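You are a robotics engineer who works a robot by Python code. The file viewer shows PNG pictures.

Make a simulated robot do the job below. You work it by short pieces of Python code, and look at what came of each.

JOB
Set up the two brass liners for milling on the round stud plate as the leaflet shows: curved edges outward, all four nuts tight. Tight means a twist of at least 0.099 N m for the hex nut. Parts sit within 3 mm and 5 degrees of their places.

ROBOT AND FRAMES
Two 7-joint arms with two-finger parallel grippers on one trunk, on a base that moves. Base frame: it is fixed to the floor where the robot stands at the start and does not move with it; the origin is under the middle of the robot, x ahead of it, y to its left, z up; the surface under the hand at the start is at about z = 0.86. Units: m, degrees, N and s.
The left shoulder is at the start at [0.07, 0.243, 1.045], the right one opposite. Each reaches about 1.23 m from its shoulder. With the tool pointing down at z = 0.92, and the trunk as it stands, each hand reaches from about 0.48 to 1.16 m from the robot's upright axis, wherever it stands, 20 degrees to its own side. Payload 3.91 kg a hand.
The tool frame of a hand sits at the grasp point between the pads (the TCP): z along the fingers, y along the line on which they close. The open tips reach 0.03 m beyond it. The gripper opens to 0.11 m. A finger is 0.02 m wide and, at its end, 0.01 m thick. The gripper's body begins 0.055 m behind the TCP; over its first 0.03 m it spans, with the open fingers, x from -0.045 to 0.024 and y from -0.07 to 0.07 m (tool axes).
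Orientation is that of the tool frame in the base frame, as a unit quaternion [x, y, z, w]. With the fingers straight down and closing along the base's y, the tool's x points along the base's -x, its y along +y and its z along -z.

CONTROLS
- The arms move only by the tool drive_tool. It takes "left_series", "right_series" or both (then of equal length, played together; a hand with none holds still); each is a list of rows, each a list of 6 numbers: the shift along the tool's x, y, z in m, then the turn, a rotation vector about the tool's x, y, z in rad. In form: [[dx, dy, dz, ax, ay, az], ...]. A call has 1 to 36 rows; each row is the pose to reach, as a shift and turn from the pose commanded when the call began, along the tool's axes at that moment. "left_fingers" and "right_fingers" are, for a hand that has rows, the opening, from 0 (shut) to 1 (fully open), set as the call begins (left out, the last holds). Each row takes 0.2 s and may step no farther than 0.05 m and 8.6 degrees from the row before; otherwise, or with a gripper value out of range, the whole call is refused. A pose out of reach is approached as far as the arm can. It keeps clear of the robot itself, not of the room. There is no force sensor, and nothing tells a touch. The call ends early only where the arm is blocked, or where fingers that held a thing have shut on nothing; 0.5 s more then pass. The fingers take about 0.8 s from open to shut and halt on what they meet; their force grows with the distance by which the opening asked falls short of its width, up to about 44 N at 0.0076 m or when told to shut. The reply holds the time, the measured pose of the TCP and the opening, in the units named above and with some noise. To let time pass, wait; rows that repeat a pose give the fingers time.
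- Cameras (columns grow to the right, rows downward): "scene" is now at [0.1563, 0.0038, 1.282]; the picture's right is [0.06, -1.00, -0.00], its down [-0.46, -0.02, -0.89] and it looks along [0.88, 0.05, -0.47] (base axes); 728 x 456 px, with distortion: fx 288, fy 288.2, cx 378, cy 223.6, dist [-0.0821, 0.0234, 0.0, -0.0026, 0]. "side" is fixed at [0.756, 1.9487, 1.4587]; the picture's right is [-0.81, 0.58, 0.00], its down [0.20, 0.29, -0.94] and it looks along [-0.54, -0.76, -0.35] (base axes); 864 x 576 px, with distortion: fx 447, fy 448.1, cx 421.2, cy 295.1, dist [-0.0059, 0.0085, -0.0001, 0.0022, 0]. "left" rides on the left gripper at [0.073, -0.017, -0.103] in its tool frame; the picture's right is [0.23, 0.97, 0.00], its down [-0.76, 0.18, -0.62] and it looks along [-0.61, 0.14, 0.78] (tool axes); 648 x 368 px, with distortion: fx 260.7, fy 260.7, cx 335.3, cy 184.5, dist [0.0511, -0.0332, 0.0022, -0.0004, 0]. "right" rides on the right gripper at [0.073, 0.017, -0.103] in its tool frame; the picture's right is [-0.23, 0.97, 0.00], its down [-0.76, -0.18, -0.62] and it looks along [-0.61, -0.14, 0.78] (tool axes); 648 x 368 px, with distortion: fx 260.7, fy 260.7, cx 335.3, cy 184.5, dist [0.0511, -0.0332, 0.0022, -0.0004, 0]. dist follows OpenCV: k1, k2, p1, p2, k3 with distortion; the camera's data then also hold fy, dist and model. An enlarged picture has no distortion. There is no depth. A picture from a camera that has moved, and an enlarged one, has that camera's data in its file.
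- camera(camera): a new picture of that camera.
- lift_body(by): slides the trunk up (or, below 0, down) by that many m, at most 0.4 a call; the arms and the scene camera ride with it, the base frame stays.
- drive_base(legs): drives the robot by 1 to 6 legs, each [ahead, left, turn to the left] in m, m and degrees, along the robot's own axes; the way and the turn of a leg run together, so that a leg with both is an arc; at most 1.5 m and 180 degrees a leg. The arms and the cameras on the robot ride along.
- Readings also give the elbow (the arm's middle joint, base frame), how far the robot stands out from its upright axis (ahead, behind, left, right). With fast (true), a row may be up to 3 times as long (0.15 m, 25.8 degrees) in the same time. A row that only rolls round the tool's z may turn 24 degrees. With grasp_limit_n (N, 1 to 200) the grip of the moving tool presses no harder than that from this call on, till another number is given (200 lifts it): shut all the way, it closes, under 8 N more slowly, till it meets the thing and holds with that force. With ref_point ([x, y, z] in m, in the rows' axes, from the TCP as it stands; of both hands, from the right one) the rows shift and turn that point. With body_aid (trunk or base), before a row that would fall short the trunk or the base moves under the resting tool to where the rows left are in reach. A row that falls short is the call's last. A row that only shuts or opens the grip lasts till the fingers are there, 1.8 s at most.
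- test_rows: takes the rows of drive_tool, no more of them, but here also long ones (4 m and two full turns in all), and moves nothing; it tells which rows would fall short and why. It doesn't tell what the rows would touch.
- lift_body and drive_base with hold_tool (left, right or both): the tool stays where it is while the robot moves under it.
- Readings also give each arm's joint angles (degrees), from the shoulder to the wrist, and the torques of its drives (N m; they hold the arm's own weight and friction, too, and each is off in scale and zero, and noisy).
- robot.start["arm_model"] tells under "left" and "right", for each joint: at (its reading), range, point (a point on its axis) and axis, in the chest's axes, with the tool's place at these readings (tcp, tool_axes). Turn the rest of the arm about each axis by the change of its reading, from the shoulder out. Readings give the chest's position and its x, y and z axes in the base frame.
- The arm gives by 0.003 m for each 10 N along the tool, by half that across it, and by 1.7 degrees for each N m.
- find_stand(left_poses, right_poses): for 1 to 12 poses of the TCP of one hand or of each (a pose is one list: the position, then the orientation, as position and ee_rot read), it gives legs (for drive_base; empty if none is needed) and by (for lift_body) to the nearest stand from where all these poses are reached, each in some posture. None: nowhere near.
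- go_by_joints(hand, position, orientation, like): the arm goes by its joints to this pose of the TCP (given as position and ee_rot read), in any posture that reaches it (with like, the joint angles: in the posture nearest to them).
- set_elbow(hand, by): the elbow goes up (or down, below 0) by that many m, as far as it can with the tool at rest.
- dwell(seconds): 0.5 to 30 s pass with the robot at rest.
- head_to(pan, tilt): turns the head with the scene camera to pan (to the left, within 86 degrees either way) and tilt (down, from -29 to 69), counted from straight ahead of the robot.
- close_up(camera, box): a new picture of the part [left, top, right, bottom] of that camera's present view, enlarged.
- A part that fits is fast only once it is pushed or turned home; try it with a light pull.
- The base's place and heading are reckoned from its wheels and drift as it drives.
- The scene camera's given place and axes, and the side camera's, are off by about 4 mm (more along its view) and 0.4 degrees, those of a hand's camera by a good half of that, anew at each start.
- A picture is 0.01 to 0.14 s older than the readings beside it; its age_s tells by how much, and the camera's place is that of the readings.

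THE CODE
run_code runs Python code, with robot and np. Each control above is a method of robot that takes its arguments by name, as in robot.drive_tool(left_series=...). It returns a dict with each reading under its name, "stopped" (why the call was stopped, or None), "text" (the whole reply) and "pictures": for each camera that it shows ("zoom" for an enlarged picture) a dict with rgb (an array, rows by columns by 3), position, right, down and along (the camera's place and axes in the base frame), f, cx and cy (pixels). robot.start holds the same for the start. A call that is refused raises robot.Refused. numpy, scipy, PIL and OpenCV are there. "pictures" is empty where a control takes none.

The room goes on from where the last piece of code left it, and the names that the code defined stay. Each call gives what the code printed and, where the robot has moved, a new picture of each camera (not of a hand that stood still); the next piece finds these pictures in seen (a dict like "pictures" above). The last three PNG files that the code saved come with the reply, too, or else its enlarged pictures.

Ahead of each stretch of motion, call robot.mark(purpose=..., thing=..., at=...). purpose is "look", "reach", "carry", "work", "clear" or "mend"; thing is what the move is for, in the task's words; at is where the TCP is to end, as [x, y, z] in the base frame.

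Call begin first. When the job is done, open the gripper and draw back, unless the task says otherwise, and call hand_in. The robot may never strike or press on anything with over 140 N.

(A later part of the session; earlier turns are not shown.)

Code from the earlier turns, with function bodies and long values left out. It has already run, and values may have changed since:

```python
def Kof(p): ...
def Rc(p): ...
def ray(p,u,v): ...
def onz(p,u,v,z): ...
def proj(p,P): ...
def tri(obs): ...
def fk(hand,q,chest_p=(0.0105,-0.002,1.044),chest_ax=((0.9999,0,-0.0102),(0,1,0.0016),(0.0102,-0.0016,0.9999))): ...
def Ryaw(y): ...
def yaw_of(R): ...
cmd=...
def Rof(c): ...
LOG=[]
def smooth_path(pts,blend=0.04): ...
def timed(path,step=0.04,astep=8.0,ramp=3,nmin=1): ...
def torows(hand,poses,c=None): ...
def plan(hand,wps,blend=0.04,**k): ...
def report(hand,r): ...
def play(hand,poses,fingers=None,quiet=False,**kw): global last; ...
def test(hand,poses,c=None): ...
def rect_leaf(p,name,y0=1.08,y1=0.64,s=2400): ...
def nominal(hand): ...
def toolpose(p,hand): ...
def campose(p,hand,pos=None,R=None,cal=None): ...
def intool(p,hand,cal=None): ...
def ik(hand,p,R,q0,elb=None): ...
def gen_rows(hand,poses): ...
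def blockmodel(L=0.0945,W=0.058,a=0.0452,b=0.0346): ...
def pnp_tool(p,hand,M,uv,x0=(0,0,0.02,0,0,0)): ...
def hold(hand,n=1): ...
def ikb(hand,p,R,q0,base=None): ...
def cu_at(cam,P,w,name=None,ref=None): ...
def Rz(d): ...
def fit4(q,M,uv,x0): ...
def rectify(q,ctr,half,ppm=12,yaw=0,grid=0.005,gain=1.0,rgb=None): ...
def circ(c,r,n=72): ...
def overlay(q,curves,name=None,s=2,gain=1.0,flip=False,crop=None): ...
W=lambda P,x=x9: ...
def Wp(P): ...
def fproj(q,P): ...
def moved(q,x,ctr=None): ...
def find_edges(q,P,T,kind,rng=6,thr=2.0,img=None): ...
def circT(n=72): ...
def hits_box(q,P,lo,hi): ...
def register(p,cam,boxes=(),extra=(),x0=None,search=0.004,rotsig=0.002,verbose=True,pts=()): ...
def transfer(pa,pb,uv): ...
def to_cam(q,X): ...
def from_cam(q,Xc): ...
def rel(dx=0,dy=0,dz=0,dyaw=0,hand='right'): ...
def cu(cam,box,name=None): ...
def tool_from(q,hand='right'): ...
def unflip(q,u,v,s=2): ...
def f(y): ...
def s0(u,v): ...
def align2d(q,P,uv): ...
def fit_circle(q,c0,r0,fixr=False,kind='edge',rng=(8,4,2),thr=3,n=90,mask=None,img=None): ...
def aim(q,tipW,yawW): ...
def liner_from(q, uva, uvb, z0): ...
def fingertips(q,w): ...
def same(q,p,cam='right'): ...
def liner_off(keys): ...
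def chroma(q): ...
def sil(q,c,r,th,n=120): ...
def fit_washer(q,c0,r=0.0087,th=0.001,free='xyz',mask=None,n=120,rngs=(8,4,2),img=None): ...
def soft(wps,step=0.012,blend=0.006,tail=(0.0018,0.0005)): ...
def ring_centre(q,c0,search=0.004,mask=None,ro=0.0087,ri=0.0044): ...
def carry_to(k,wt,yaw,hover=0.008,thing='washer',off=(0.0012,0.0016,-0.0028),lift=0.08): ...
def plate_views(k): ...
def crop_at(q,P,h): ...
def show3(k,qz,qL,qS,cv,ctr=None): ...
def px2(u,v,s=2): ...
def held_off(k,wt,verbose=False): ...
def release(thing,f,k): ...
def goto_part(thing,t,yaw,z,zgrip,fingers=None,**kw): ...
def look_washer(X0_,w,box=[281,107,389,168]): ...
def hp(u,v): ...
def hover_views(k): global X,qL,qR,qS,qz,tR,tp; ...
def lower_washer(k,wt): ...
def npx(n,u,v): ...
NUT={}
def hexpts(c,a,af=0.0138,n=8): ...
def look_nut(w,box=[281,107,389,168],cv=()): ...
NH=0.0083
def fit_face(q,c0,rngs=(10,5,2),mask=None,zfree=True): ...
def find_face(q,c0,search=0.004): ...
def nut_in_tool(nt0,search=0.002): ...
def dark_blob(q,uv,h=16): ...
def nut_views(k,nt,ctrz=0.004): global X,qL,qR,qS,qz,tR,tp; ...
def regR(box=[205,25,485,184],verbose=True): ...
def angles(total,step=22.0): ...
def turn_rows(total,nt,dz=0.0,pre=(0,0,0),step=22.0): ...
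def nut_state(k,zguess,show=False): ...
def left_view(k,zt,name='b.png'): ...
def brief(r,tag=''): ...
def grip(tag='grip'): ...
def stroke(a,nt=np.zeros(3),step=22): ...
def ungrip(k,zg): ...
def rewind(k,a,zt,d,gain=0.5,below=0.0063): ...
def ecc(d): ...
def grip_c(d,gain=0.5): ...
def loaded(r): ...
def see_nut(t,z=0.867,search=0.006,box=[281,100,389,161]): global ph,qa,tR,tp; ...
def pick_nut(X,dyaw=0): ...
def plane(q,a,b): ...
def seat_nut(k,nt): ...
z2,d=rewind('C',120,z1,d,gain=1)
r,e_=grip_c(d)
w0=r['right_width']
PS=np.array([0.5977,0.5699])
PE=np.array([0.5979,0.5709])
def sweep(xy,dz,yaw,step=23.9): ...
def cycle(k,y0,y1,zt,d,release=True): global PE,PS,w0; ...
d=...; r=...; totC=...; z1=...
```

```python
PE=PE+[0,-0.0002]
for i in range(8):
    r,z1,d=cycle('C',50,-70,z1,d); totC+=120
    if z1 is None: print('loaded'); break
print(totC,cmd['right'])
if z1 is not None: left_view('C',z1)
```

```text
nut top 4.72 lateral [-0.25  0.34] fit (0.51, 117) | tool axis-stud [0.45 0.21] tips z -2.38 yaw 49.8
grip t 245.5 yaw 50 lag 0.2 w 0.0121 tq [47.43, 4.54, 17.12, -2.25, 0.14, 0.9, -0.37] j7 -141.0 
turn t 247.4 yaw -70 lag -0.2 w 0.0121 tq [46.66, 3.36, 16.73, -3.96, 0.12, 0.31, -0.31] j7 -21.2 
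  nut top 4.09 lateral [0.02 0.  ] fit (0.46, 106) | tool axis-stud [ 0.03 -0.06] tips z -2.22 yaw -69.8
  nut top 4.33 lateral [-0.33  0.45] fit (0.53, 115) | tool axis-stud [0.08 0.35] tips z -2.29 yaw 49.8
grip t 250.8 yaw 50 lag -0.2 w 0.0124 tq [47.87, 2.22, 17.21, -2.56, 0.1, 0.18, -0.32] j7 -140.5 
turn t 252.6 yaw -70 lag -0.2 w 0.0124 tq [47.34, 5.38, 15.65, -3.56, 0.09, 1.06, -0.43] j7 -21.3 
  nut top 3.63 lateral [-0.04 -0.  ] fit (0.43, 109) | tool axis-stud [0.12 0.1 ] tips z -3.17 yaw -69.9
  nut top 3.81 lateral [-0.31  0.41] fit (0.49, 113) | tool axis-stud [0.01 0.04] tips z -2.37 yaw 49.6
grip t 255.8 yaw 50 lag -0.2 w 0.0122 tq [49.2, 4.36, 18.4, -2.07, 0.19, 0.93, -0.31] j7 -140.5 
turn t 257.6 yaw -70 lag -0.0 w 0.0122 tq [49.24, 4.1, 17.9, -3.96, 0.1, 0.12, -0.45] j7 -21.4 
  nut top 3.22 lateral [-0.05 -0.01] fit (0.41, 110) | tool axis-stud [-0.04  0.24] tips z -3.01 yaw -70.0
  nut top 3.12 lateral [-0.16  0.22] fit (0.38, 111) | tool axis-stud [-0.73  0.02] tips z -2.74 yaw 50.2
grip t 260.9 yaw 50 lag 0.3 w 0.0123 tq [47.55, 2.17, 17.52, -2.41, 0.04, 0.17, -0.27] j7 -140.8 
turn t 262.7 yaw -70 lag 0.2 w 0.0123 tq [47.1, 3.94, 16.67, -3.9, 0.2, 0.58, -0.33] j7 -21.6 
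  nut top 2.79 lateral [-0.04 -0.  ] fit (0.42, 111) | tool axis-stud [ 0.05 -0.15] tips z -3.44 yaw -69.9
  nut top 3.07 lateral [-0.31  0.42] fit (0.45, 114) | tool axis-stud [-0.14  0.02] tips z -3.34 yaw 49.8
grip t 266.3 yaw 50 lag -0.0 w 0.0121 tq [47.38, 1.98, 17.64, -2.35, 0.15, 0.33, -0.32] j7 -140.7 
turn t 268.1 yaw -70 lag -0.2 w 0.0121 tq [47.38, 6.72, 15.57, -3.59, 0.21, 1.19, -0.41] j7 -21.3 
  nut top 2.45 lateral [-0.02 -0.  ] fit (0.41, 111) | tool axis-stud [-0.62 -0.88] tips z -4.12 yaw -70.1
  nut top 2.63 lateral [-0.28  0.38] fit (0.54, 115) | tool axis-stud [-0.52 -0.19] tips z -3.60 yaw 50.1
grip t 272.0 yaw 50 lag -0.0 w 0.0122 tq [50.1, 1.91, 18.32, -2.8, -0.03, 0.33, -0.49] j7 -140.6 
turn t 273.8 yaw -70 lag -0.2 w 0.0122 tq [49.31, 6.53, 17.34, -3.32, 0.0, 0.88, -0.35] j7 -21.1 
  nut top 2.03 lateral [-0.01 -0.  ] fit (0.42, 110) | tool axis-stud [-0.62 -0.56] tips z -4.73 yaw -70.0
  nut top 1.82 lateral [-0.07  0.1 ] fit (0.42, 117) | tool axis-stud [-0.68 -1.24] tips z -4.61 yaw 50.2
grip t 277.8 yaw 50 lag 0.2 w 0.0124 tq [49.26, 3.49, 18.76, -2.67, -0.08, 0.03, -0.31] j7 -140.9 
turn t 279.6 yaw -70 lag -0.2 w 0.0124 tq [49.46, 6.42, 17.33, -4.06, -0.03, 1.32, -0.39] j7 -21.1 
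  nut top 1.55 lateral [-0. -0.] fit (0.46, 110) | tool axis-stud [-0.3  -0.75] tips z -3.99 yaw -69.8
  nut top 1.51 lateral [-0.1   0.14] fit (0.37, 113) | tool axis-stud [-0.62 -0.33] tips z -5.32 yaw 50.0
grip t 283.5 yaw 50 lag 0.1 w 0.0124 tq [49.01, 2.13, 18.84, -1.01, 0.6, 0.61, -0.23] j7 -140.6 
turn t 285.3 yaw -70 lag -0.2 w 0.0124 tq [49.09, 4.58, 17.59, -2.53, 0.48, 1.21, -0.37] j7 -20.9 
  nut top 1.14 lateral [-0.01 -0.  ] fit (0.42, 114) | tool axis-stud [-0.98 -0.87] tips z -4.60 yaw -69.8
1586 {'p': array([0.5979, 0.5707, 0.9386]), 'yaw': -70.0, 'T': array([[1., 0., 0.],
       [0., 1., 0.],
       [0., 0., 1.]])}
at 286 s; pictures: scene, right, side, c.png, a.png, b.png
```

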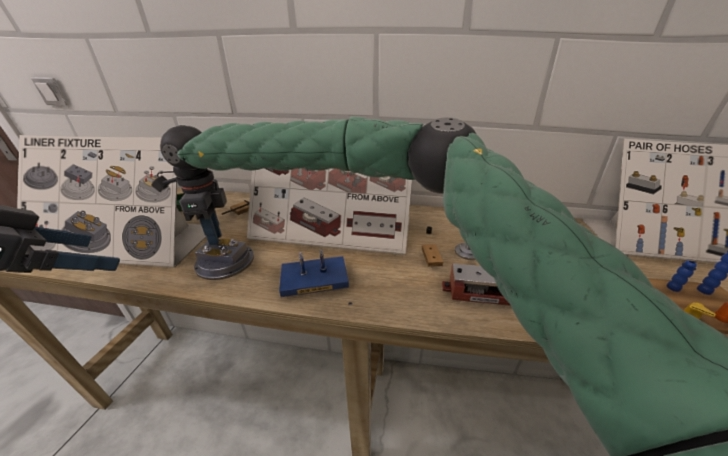

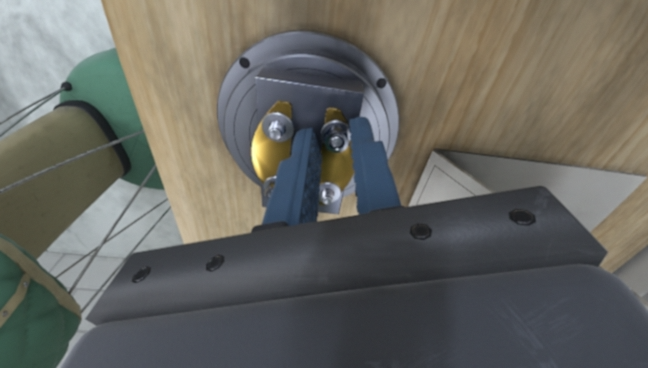

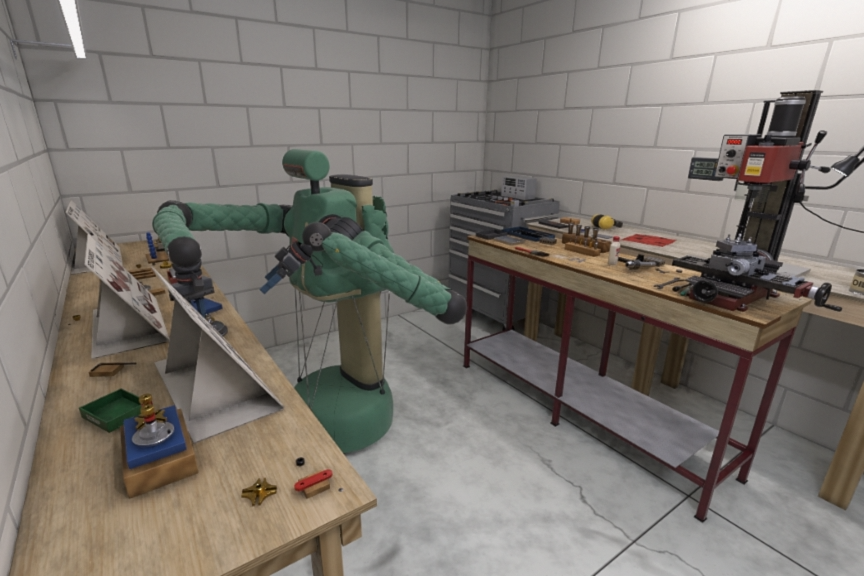

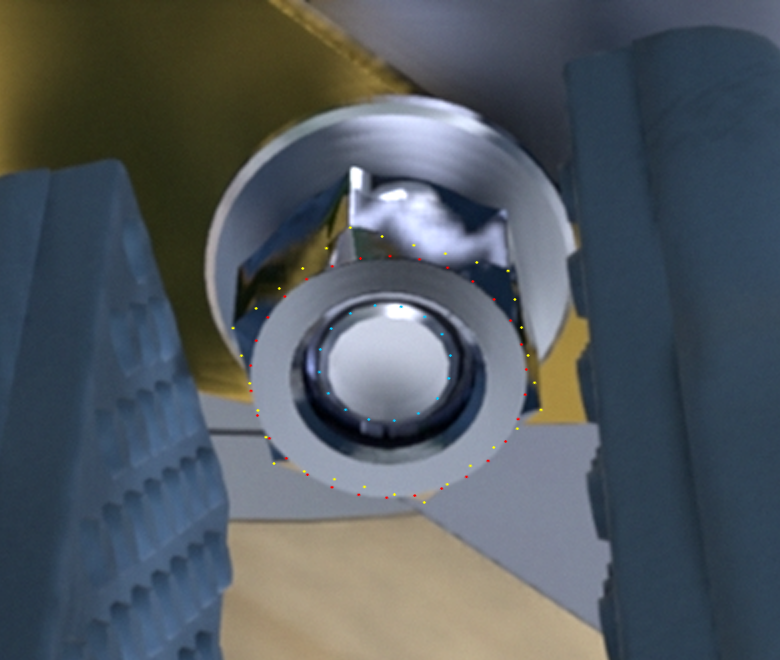

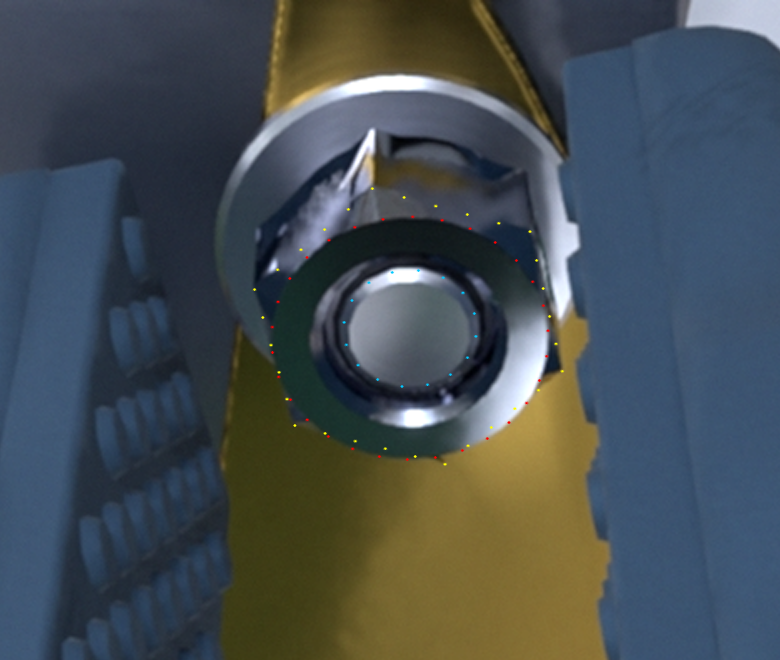

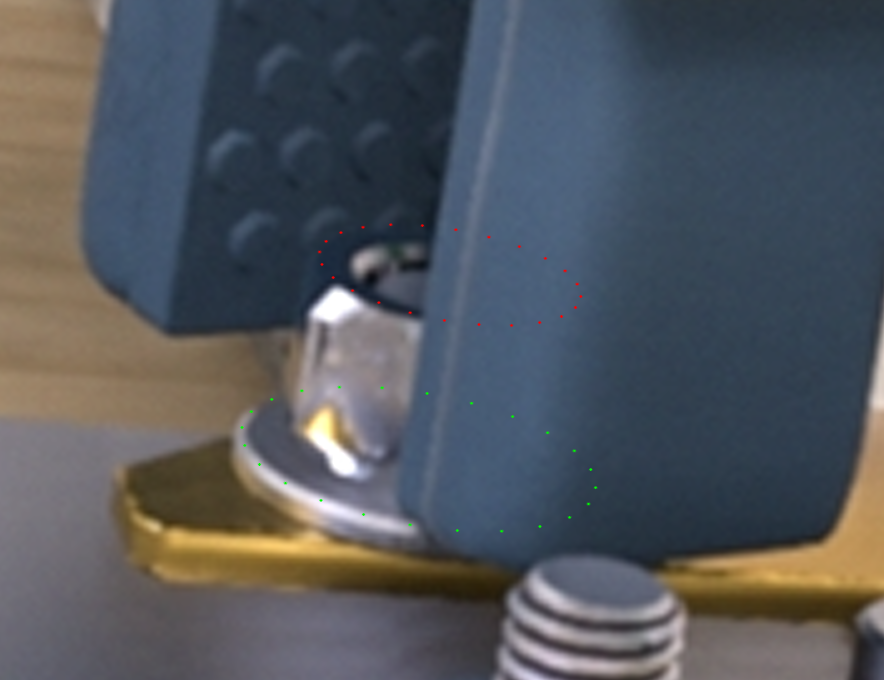

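```python
PS=PS+[0.0004,0.0004]; PE=PE+[0.0005,0.0005]
r,z1,d=cycle('C',50,-70,z1,d); totC+=120
assert z1 is not None
want=max(z1-0.0063,-0.0055); dz=(want-(d[2]-0.004))*0.5
r=play('right',sweep(PS,dz,50),quiet=True); assert not r['stopped']
z2,d2=nut_state('C',z1,'c.png'); assert np.hypot(*d2[:2])<0.0025
r=grip(); w0=r['right_width']
def part(a,y0=50,y1=-70):
    y=cmd['right']['yaw']-a; f=(y0-y)/(y0-y1)
    r=play('right',sweep(PS+(PE-PS)*f,-0.00125*a/360,y),quiet=True); brief(r,'turn %.0f'%a); return r
for a in [75,15,15,15]:
    r=part(a); totC+=a
    if loaded(r): print('loaded at',totC); break
```

```text
nut top 1.17 lateral [-0.17  0.23] fit (0.41, 116) | tool axis-stud [ 0.05 -0.1 ] tips z -5.41 yaw 50.2
grip t 288.8 yaw 50 lag -0.1 w 0.0121 tq [49.37, 2.09, 19.0, -2.35, 0.04, 0.14, -0.34] j7 -140.5 
turn t 290.5 yaw -70 lag -0.0 w 0.0121 tq [49.64, 5.97, 17.86, -3.86, -0.01, 0.89, -0.39] j7 -21.1 
  nut top 0.74 lateral [-0.04 -0.  ] fit (0.45, 111) | tool axis-stud [ 0.02 -0.79] tips z -5.12 yaw -70.1
  nut top 0.97 lateral [-0.3   0.42] fit (0.51, 115) | tool axis-stud [-0.28  0.15] tips z -5.90 yaw 49.6
grip t 293.5 yaw 50 lag 0.2 w 0.0125 tq [49.69, 1.8, 18.43, -2.26, 0.2, 0.31, -0.28] j7 -140.8 
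turn 75 t 294.9 yaw -25 lag -0.1 w 0.0123 tq [47.13, 3.67, 17.3, -3.57, 0.15, 0.52, -0.36] j7 -66.0 
turn 15 t 295.7 yaw -40 lag -0.1 w 0.0123 tq [47.49, 4.03, 15.99, -3.51, -0.27, 0.26, -0.31] j7 -51.1 
turn 15 t 296.4 yaw -55 lag 0.3 w 0.0123 tq [48.08, 4.23, 16.96, -3.42, 0.0, 0.1, -0.17] j7 -36.6 
loaded at 1811
at 296 s; pictures: scene, right, side, a.png, c.png
```

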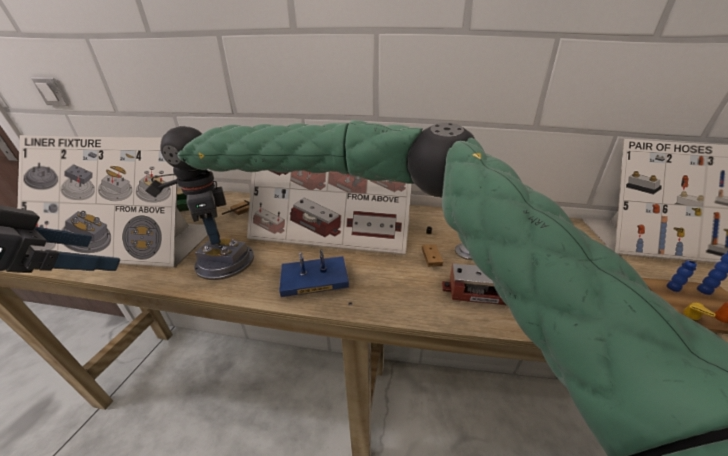

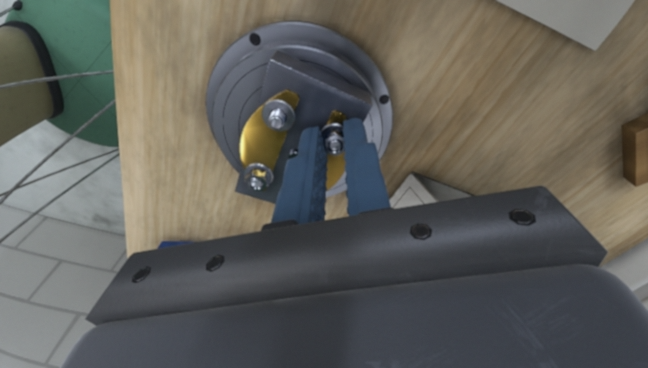

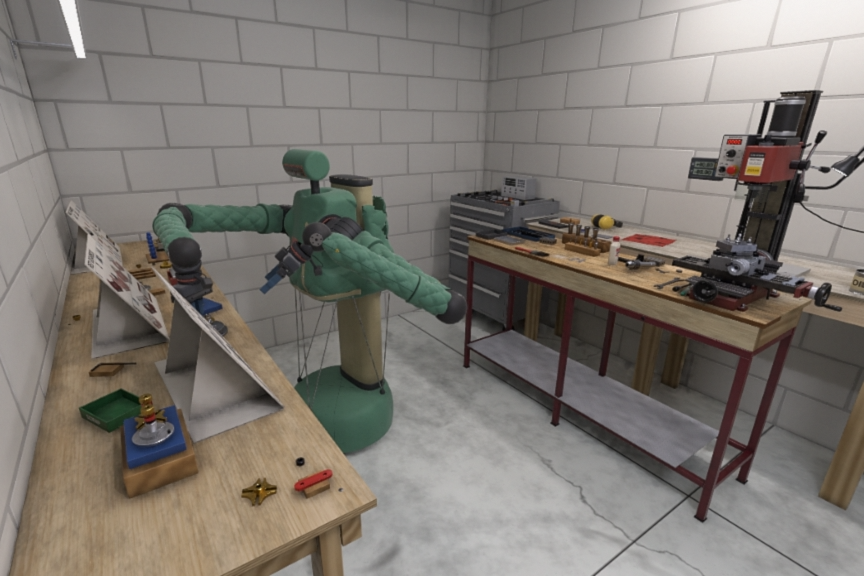

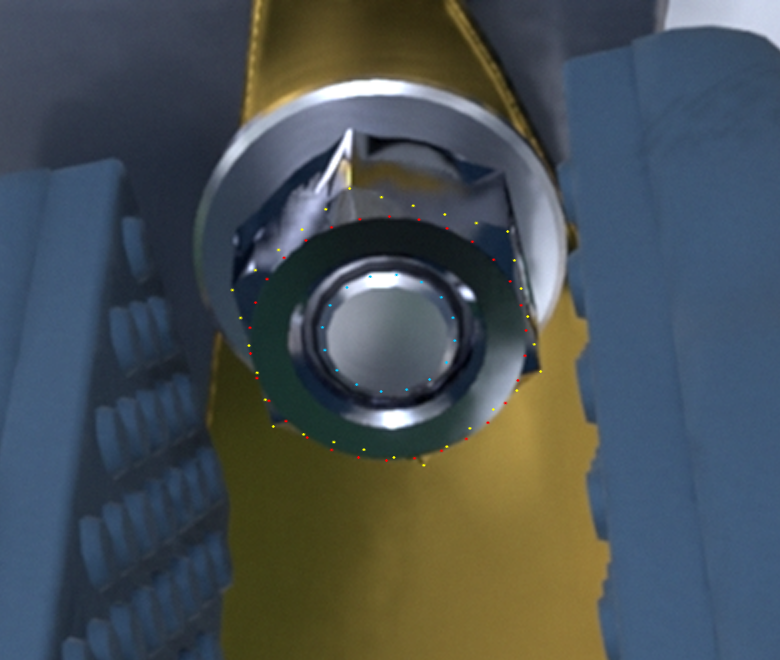

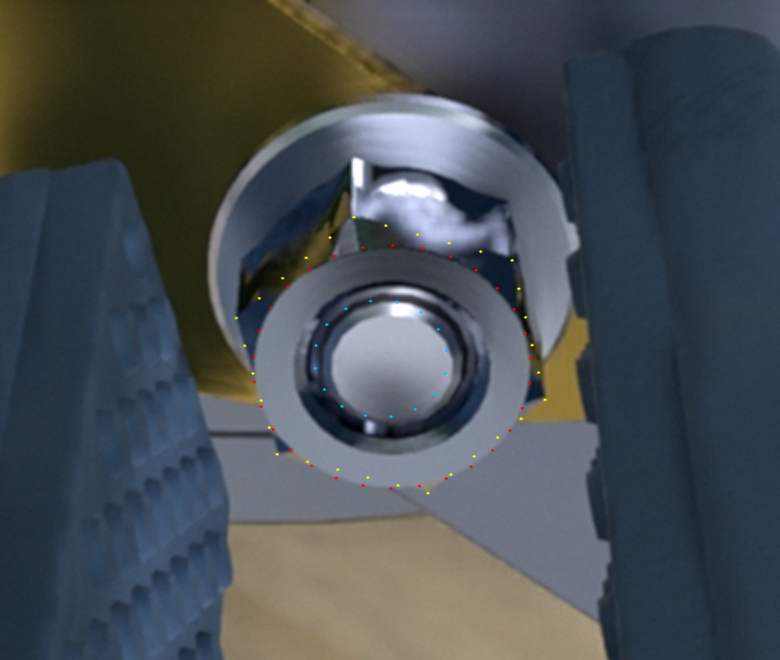

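```python
w0=0.0123
r=part(10); totC+=10
z,d=nut_state('C',0.0003,'a.png')
if r['right_width']<w0+0.0003:
    r=part(8); totC+=8
    z,d=nut_state('C',0.0003,'c.png')
```

```text
turn 10 t 297.1 yaw -65 lag 0.2 w 0.0126 tq [47.92, 3.89, 16.87, -3.97, 0.03, 0.12, -0.14] j7 -26.6 
  nut top 0.40 lateral [-0.04 -0.01] fit (0.59, 78) | tool axis-stud [-0.24  0.34] tips z -6.09 yaw -63.8
at 297 s; pictures: scene, right, side, a.png
```

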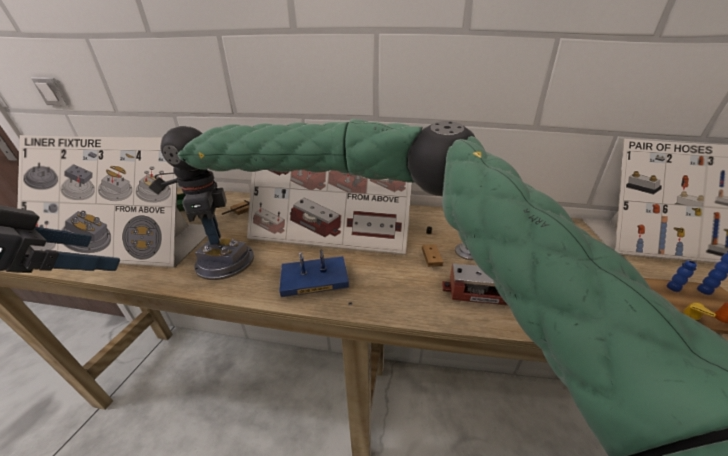

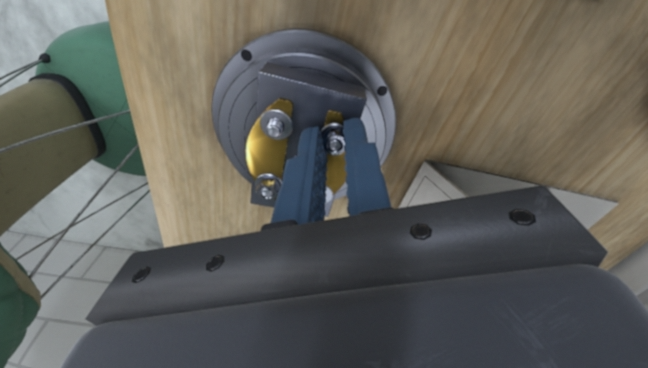

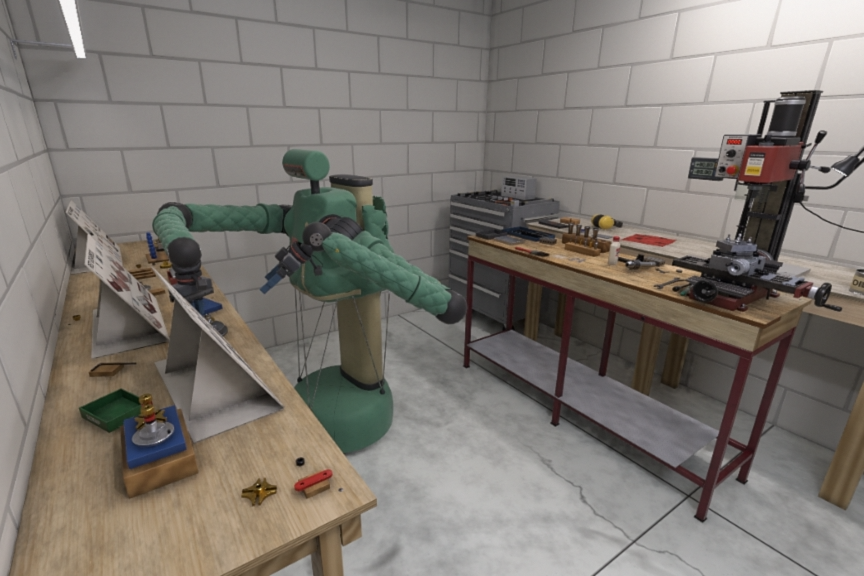

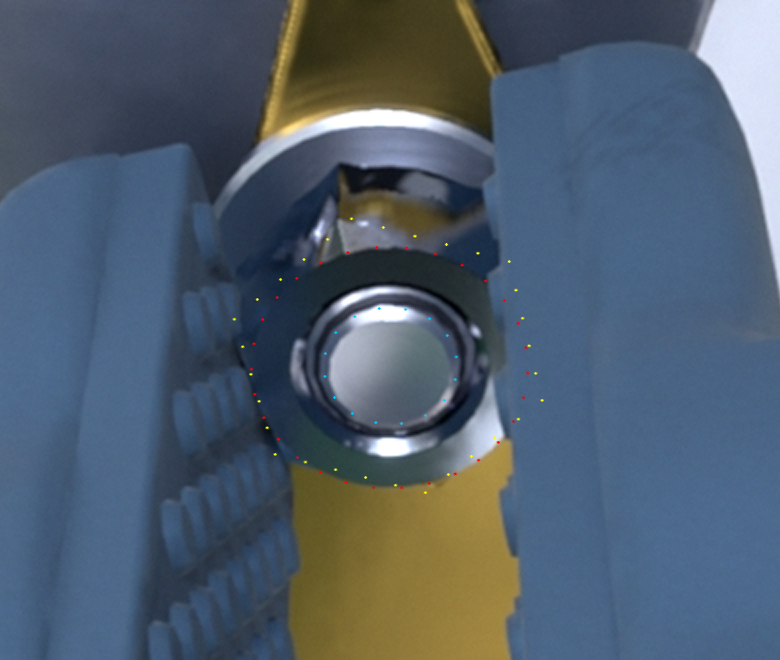

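```python
r=part(6); totC+=6
z,d=nut_state('C',0.0003,'a.png')
print(NUT['n3'],NUT['n4'])
for l in LOG[-400:]:
    if l[0]=='right' and abs(l[1][0]-0.563)<0.004 and abs(l[1][1]-0.527)<0.004 and l[1][2]<0.9385 and 0.011<l[3]['right_width']<0.0135: print(l[3]['time'],round(l[2]),l[3]['right_width'],l[3]['right_joint torques'][6])
```

```text
turn 6 t 297.6 yaw -71 lag 0.5 w 0.0129 tq [47.73, 4.01, 16.59, -3.44, -0.04, -0.01, -0.06] j7 -21.1 
  nut top 0.41 lateral [-0.02 -0.  ] fit (0.57, 82) | tool axis-stud [-0.16  0.19] tips z -6.21 yaw -69.9
(array([ 0.5035, -0.3404,  0.869 ]), np.float64(6.749852135204701)) (array([ 0.6207, -0.3794,  0.869 ]), np.float64(-21.28000576787632))
195.8 -102 0.0122 -0.31
196.7 -132 0.0122 -0.31
197.6 -162 0.0122 -0.36
198.5 -192 0.0122 -0.34
199.4 -222 0.0122 -0.19
200.2 -232 0.0122 -0.14
200.8 -242 0.0125 -0.17
at 298 s; pictures: scene, right, side, a.png
```

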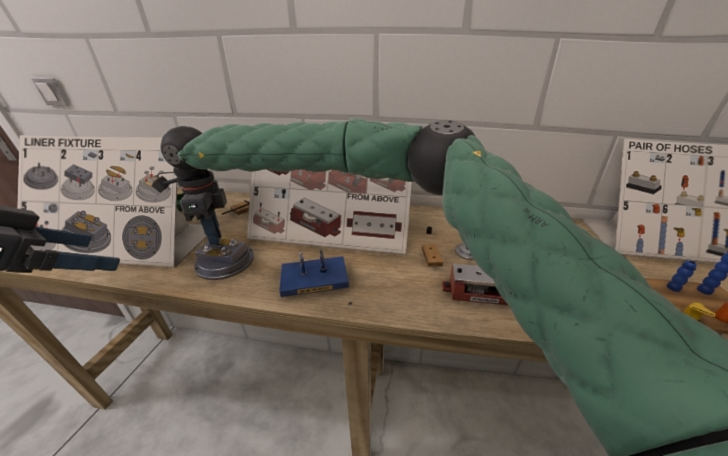

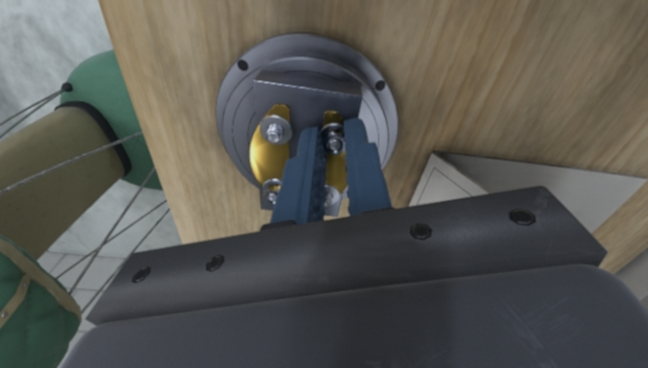

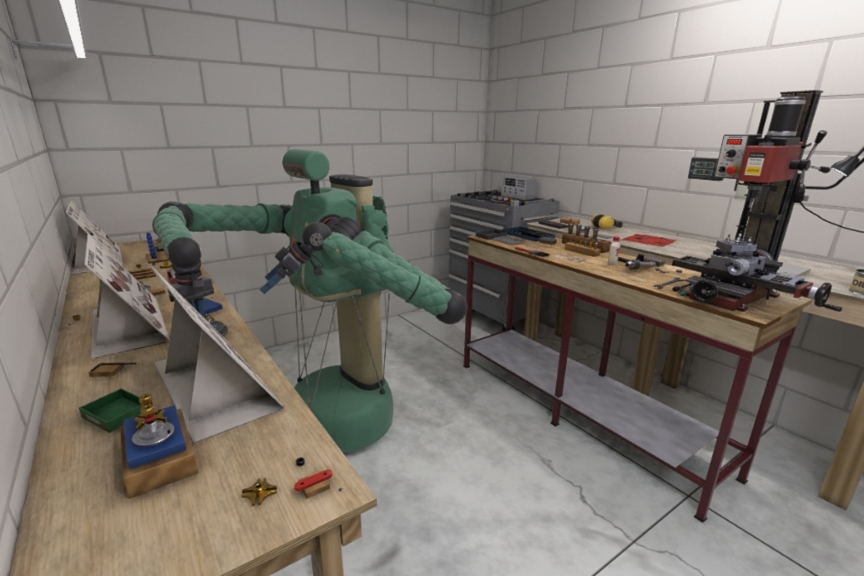

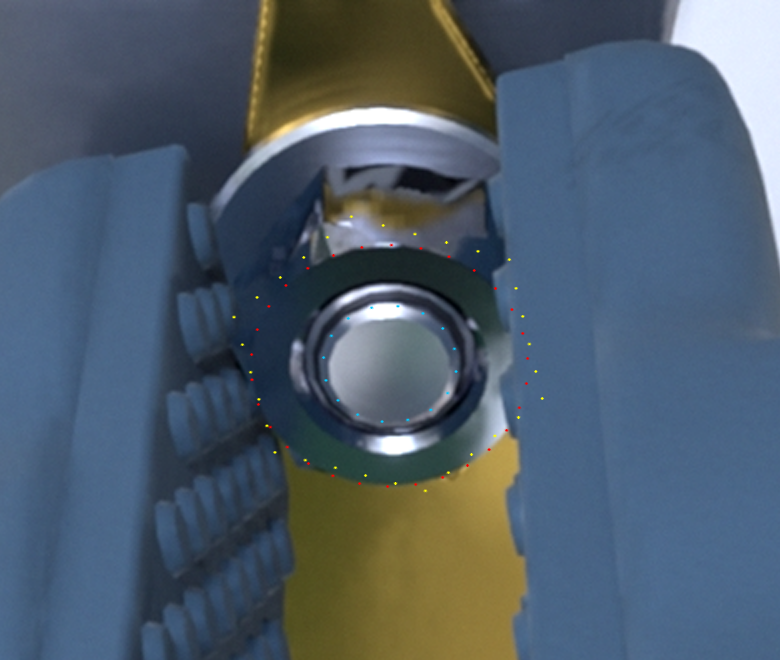

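```python
c=cmd['right']
robot.mark(purpose='clear',thing='hex nut',at=[float(c['p'][0]),float(c['p'][1]),float(c['p'][2])])
r=play('right',hold('right'),fingers=0.21,quiet=True); brief(r,'open'); assert r['right_width']>0.02
z,d=nut_state('C',0.0003,'c.png')
t=NUT['n3'][0]-[0.002,0.004,0]; r=goto_part('hex nut',t,6.7,0.909,0.891); X=see_nut(t)
```

```text
open t 298.1 yaw -71 lag 0.1 w 0.0232 tq [49.44, 4.89, 18.42, -3.67, 0.11, 0.18, -0.26] j7 -20.6 
  nut top 0.37 lateral [-0. -0.] fit (0.4, 114) | tool axis-stud [0.15 0.33] tips z -7.32 yaw -70.7
t 304.4 stop None | pos [ 0.5032 -0.3441  0.9121] err mm [1.7 0.3 3.1] yaw 6.9 (6.7) z [ 0.0001 -0.002  -1.    ] w 0.0232
   q [95.5, 93.3, -88.1, 131.1, -85.6, 95.6, -141.7] tq [14.28, -5.01, 17.11, -1.28, 0.08, 0.27, -0.29] elb [0.1221, -0.6717, 1.0495] chest [-0.046, 0.0998, 1.0485]
nut [ 0.5044 -0.3476  0.8675] (0.3, 119) in tool [-1.9262 -2.7856 44.2922]
tool [ 0.5021 -0.345   0.9118] 6.774637291668458
at 304 s; pictures: scene, right, side, c.png, a.png, b.png
```

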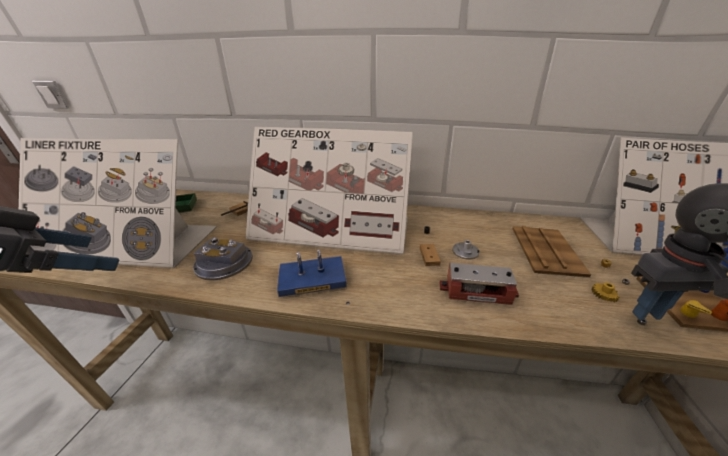

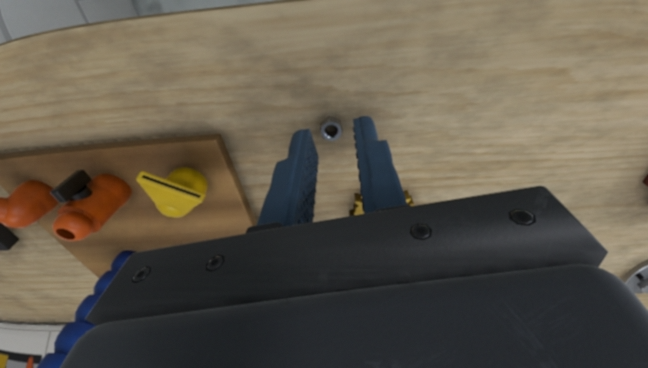

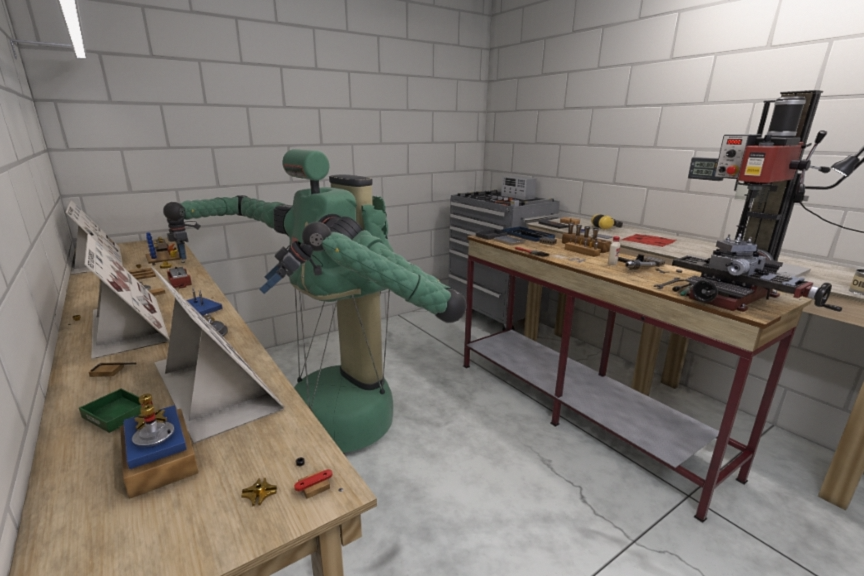

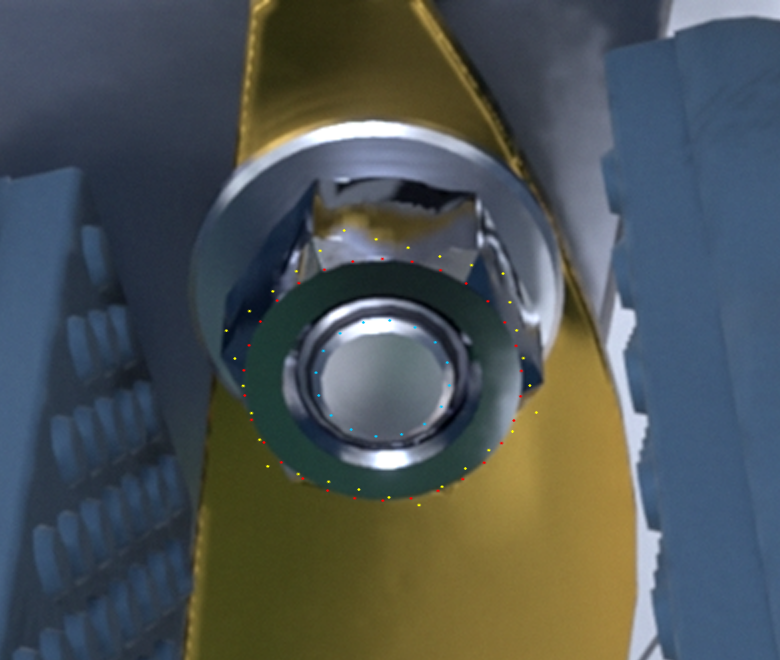

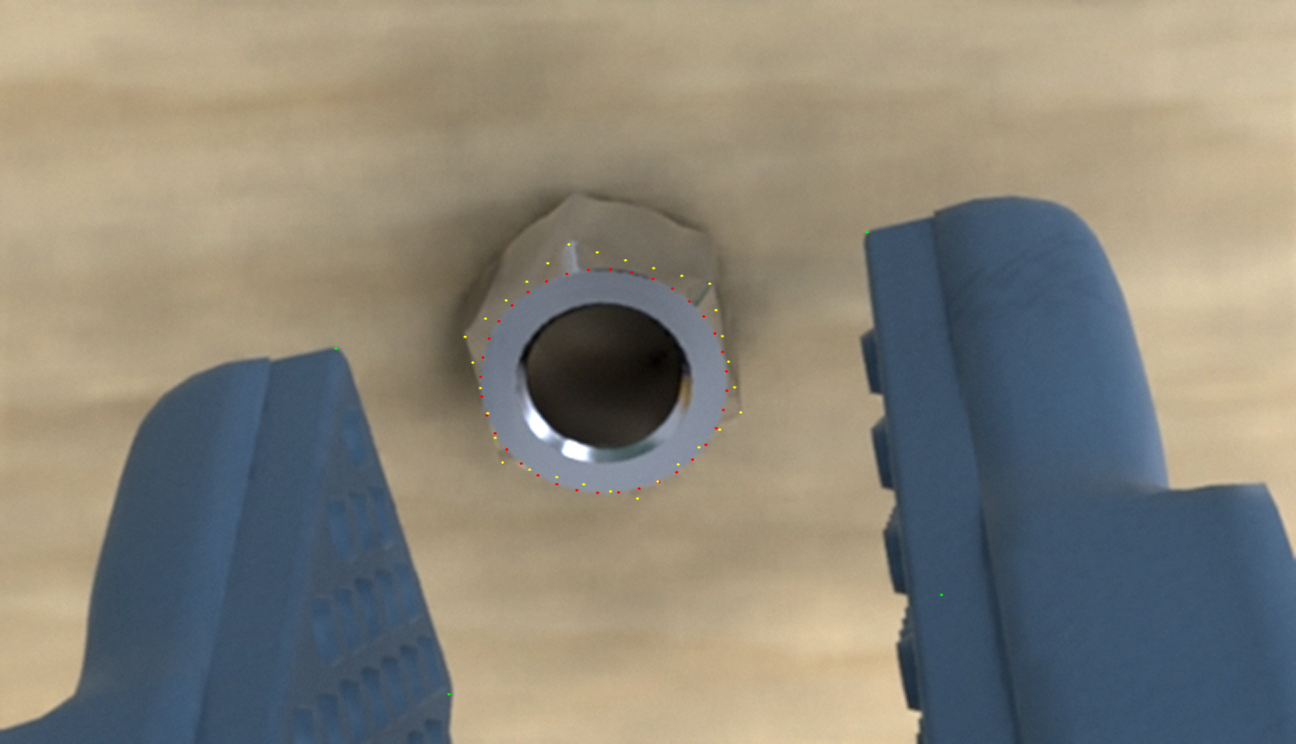

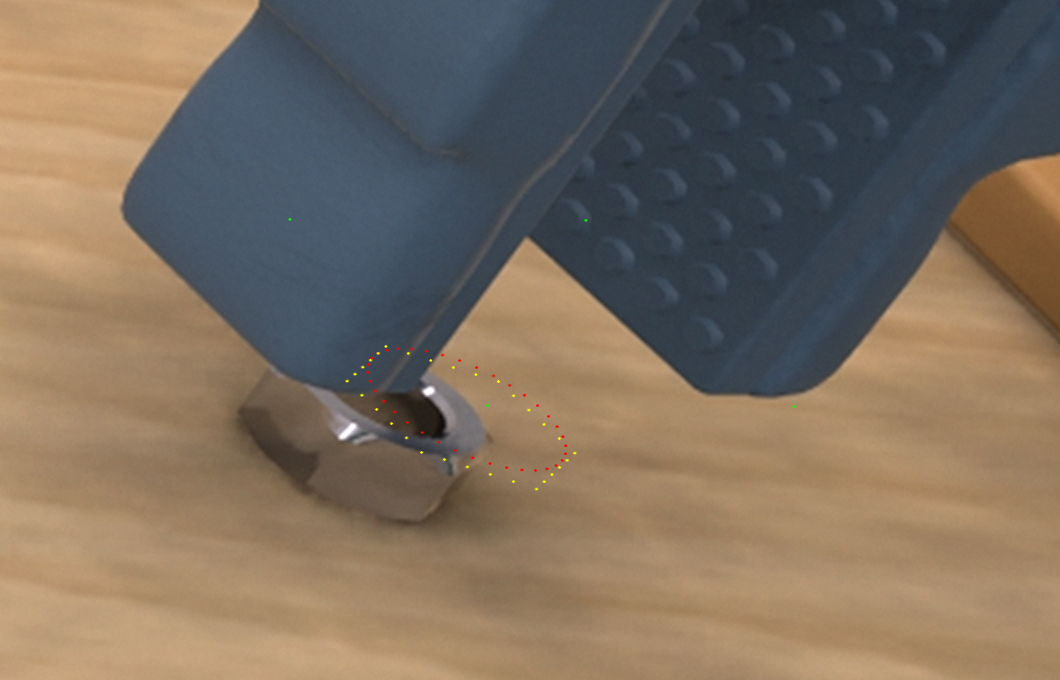

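```python
NT=pick_nut(X,-1.0); print(NT)
```

```text
nut in tool [ 0.38 -0.72 23.39] (0.26, 119)
grip t 306.8 yaw 6 lag -0.1 w 0.0124 tq [14.28, -3.62, 16.77, -1.22, 0.22, 0.42, -0.3] j7 -141.0 
nut in tool [-0.26 -0.07 23.35] (0.34, 87)
[-0.0003 -0.0001  0.0234]
at 307 s; pictures: scene, right, side, a.png
```

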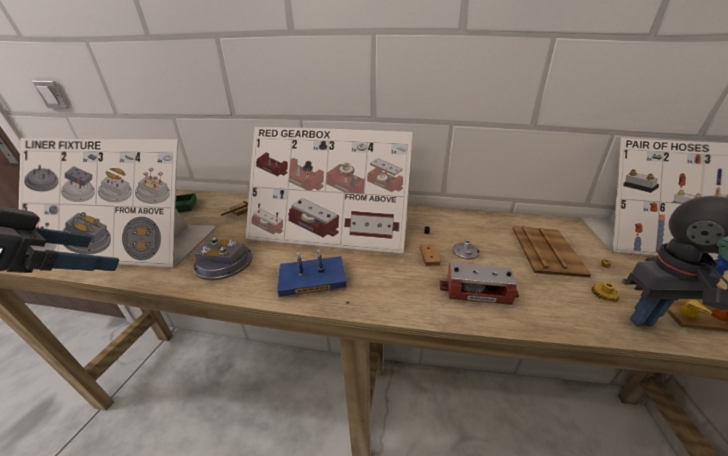

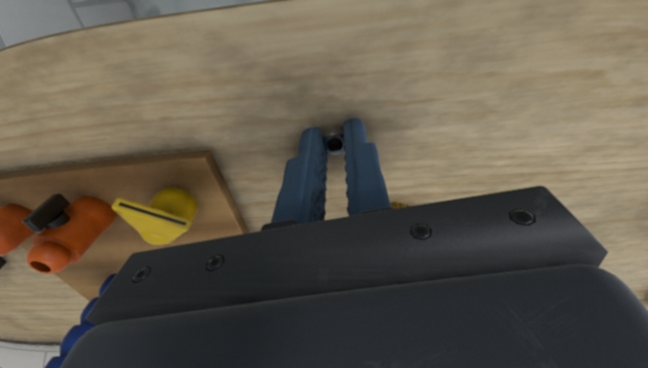

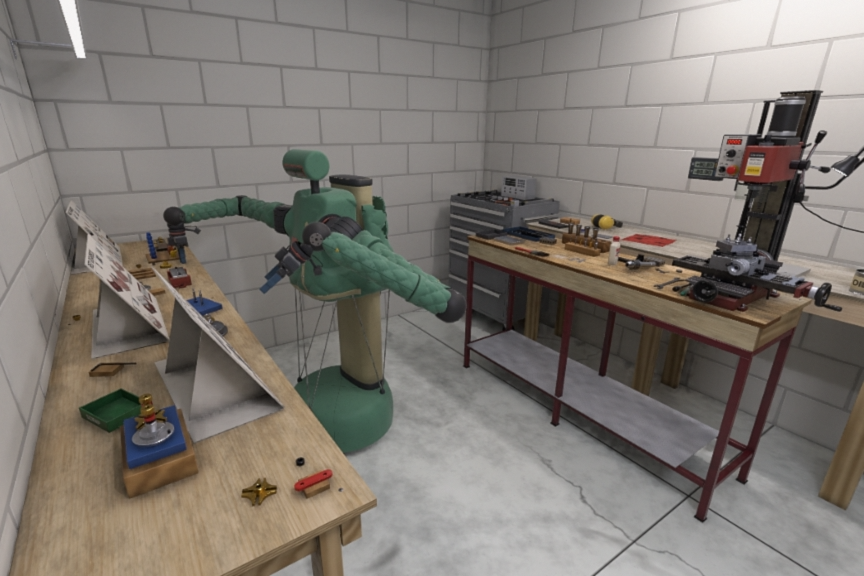

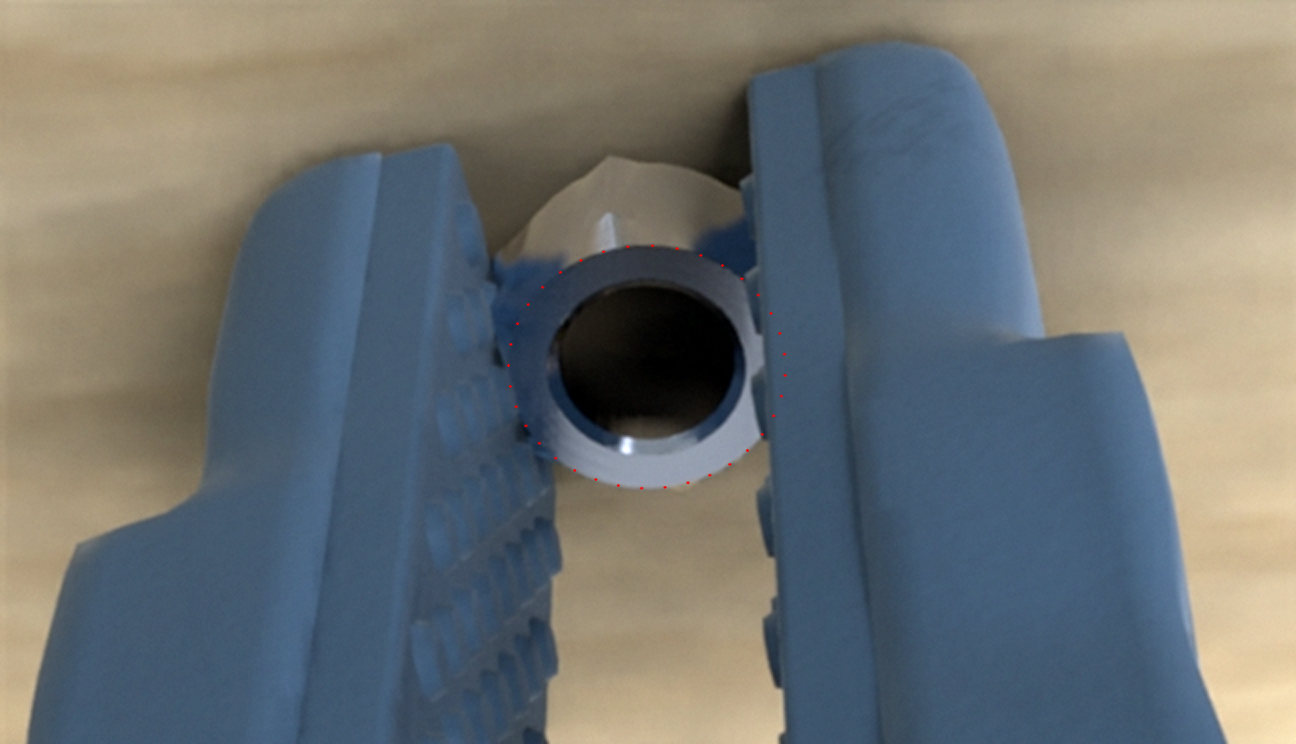

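```python
r=carry_to('B',NT,77,hover=NH+0.005,thing='hex nut',off=(0.0007,0.0021,-0.002)); nut_views('B',NT)
```

```text
t 313.1 stop None | pos [0.5628 0.5705 0.9498] err mm [-1.2 -0.1 -0.6] yaw 76.8 (77.0) z [ 0.0012 -0.0016 -1.    ] w 0.0124
   q [97.8, -10.3, -88.1, 75.7, -83.0, 92.1, -163.6] tq [47.69, 2.46, 19.24, -2.48, 0.13, 0.34, -0.33] elb [0.5485, 0.0631, 1.1197] chest [-0.0431, 0.1078, 1.0481]
right reg [-0.75  0.68 -0.52  0.47  0.76  1.15] n 118 / 188 res 0.04
left reg [-0.47  0.15  0.7  -0.23 -0.32  0.  ] n 119 / 119 res 0.02
scene reg [-0.12 -0.39  0.26 -0.06  0.03  0.  ] n 117 / 119 res 0.02
nut top - stud [ 0.3603 -0.2273 13.3749] tool z [-0.0004  0.0006 -1.    ] yaw 76.96903352841572 off [ 1.0692  1.8576 -1.9252]
at 313 s; pictures: scene, right, side, a.png, b.png, c.png
```

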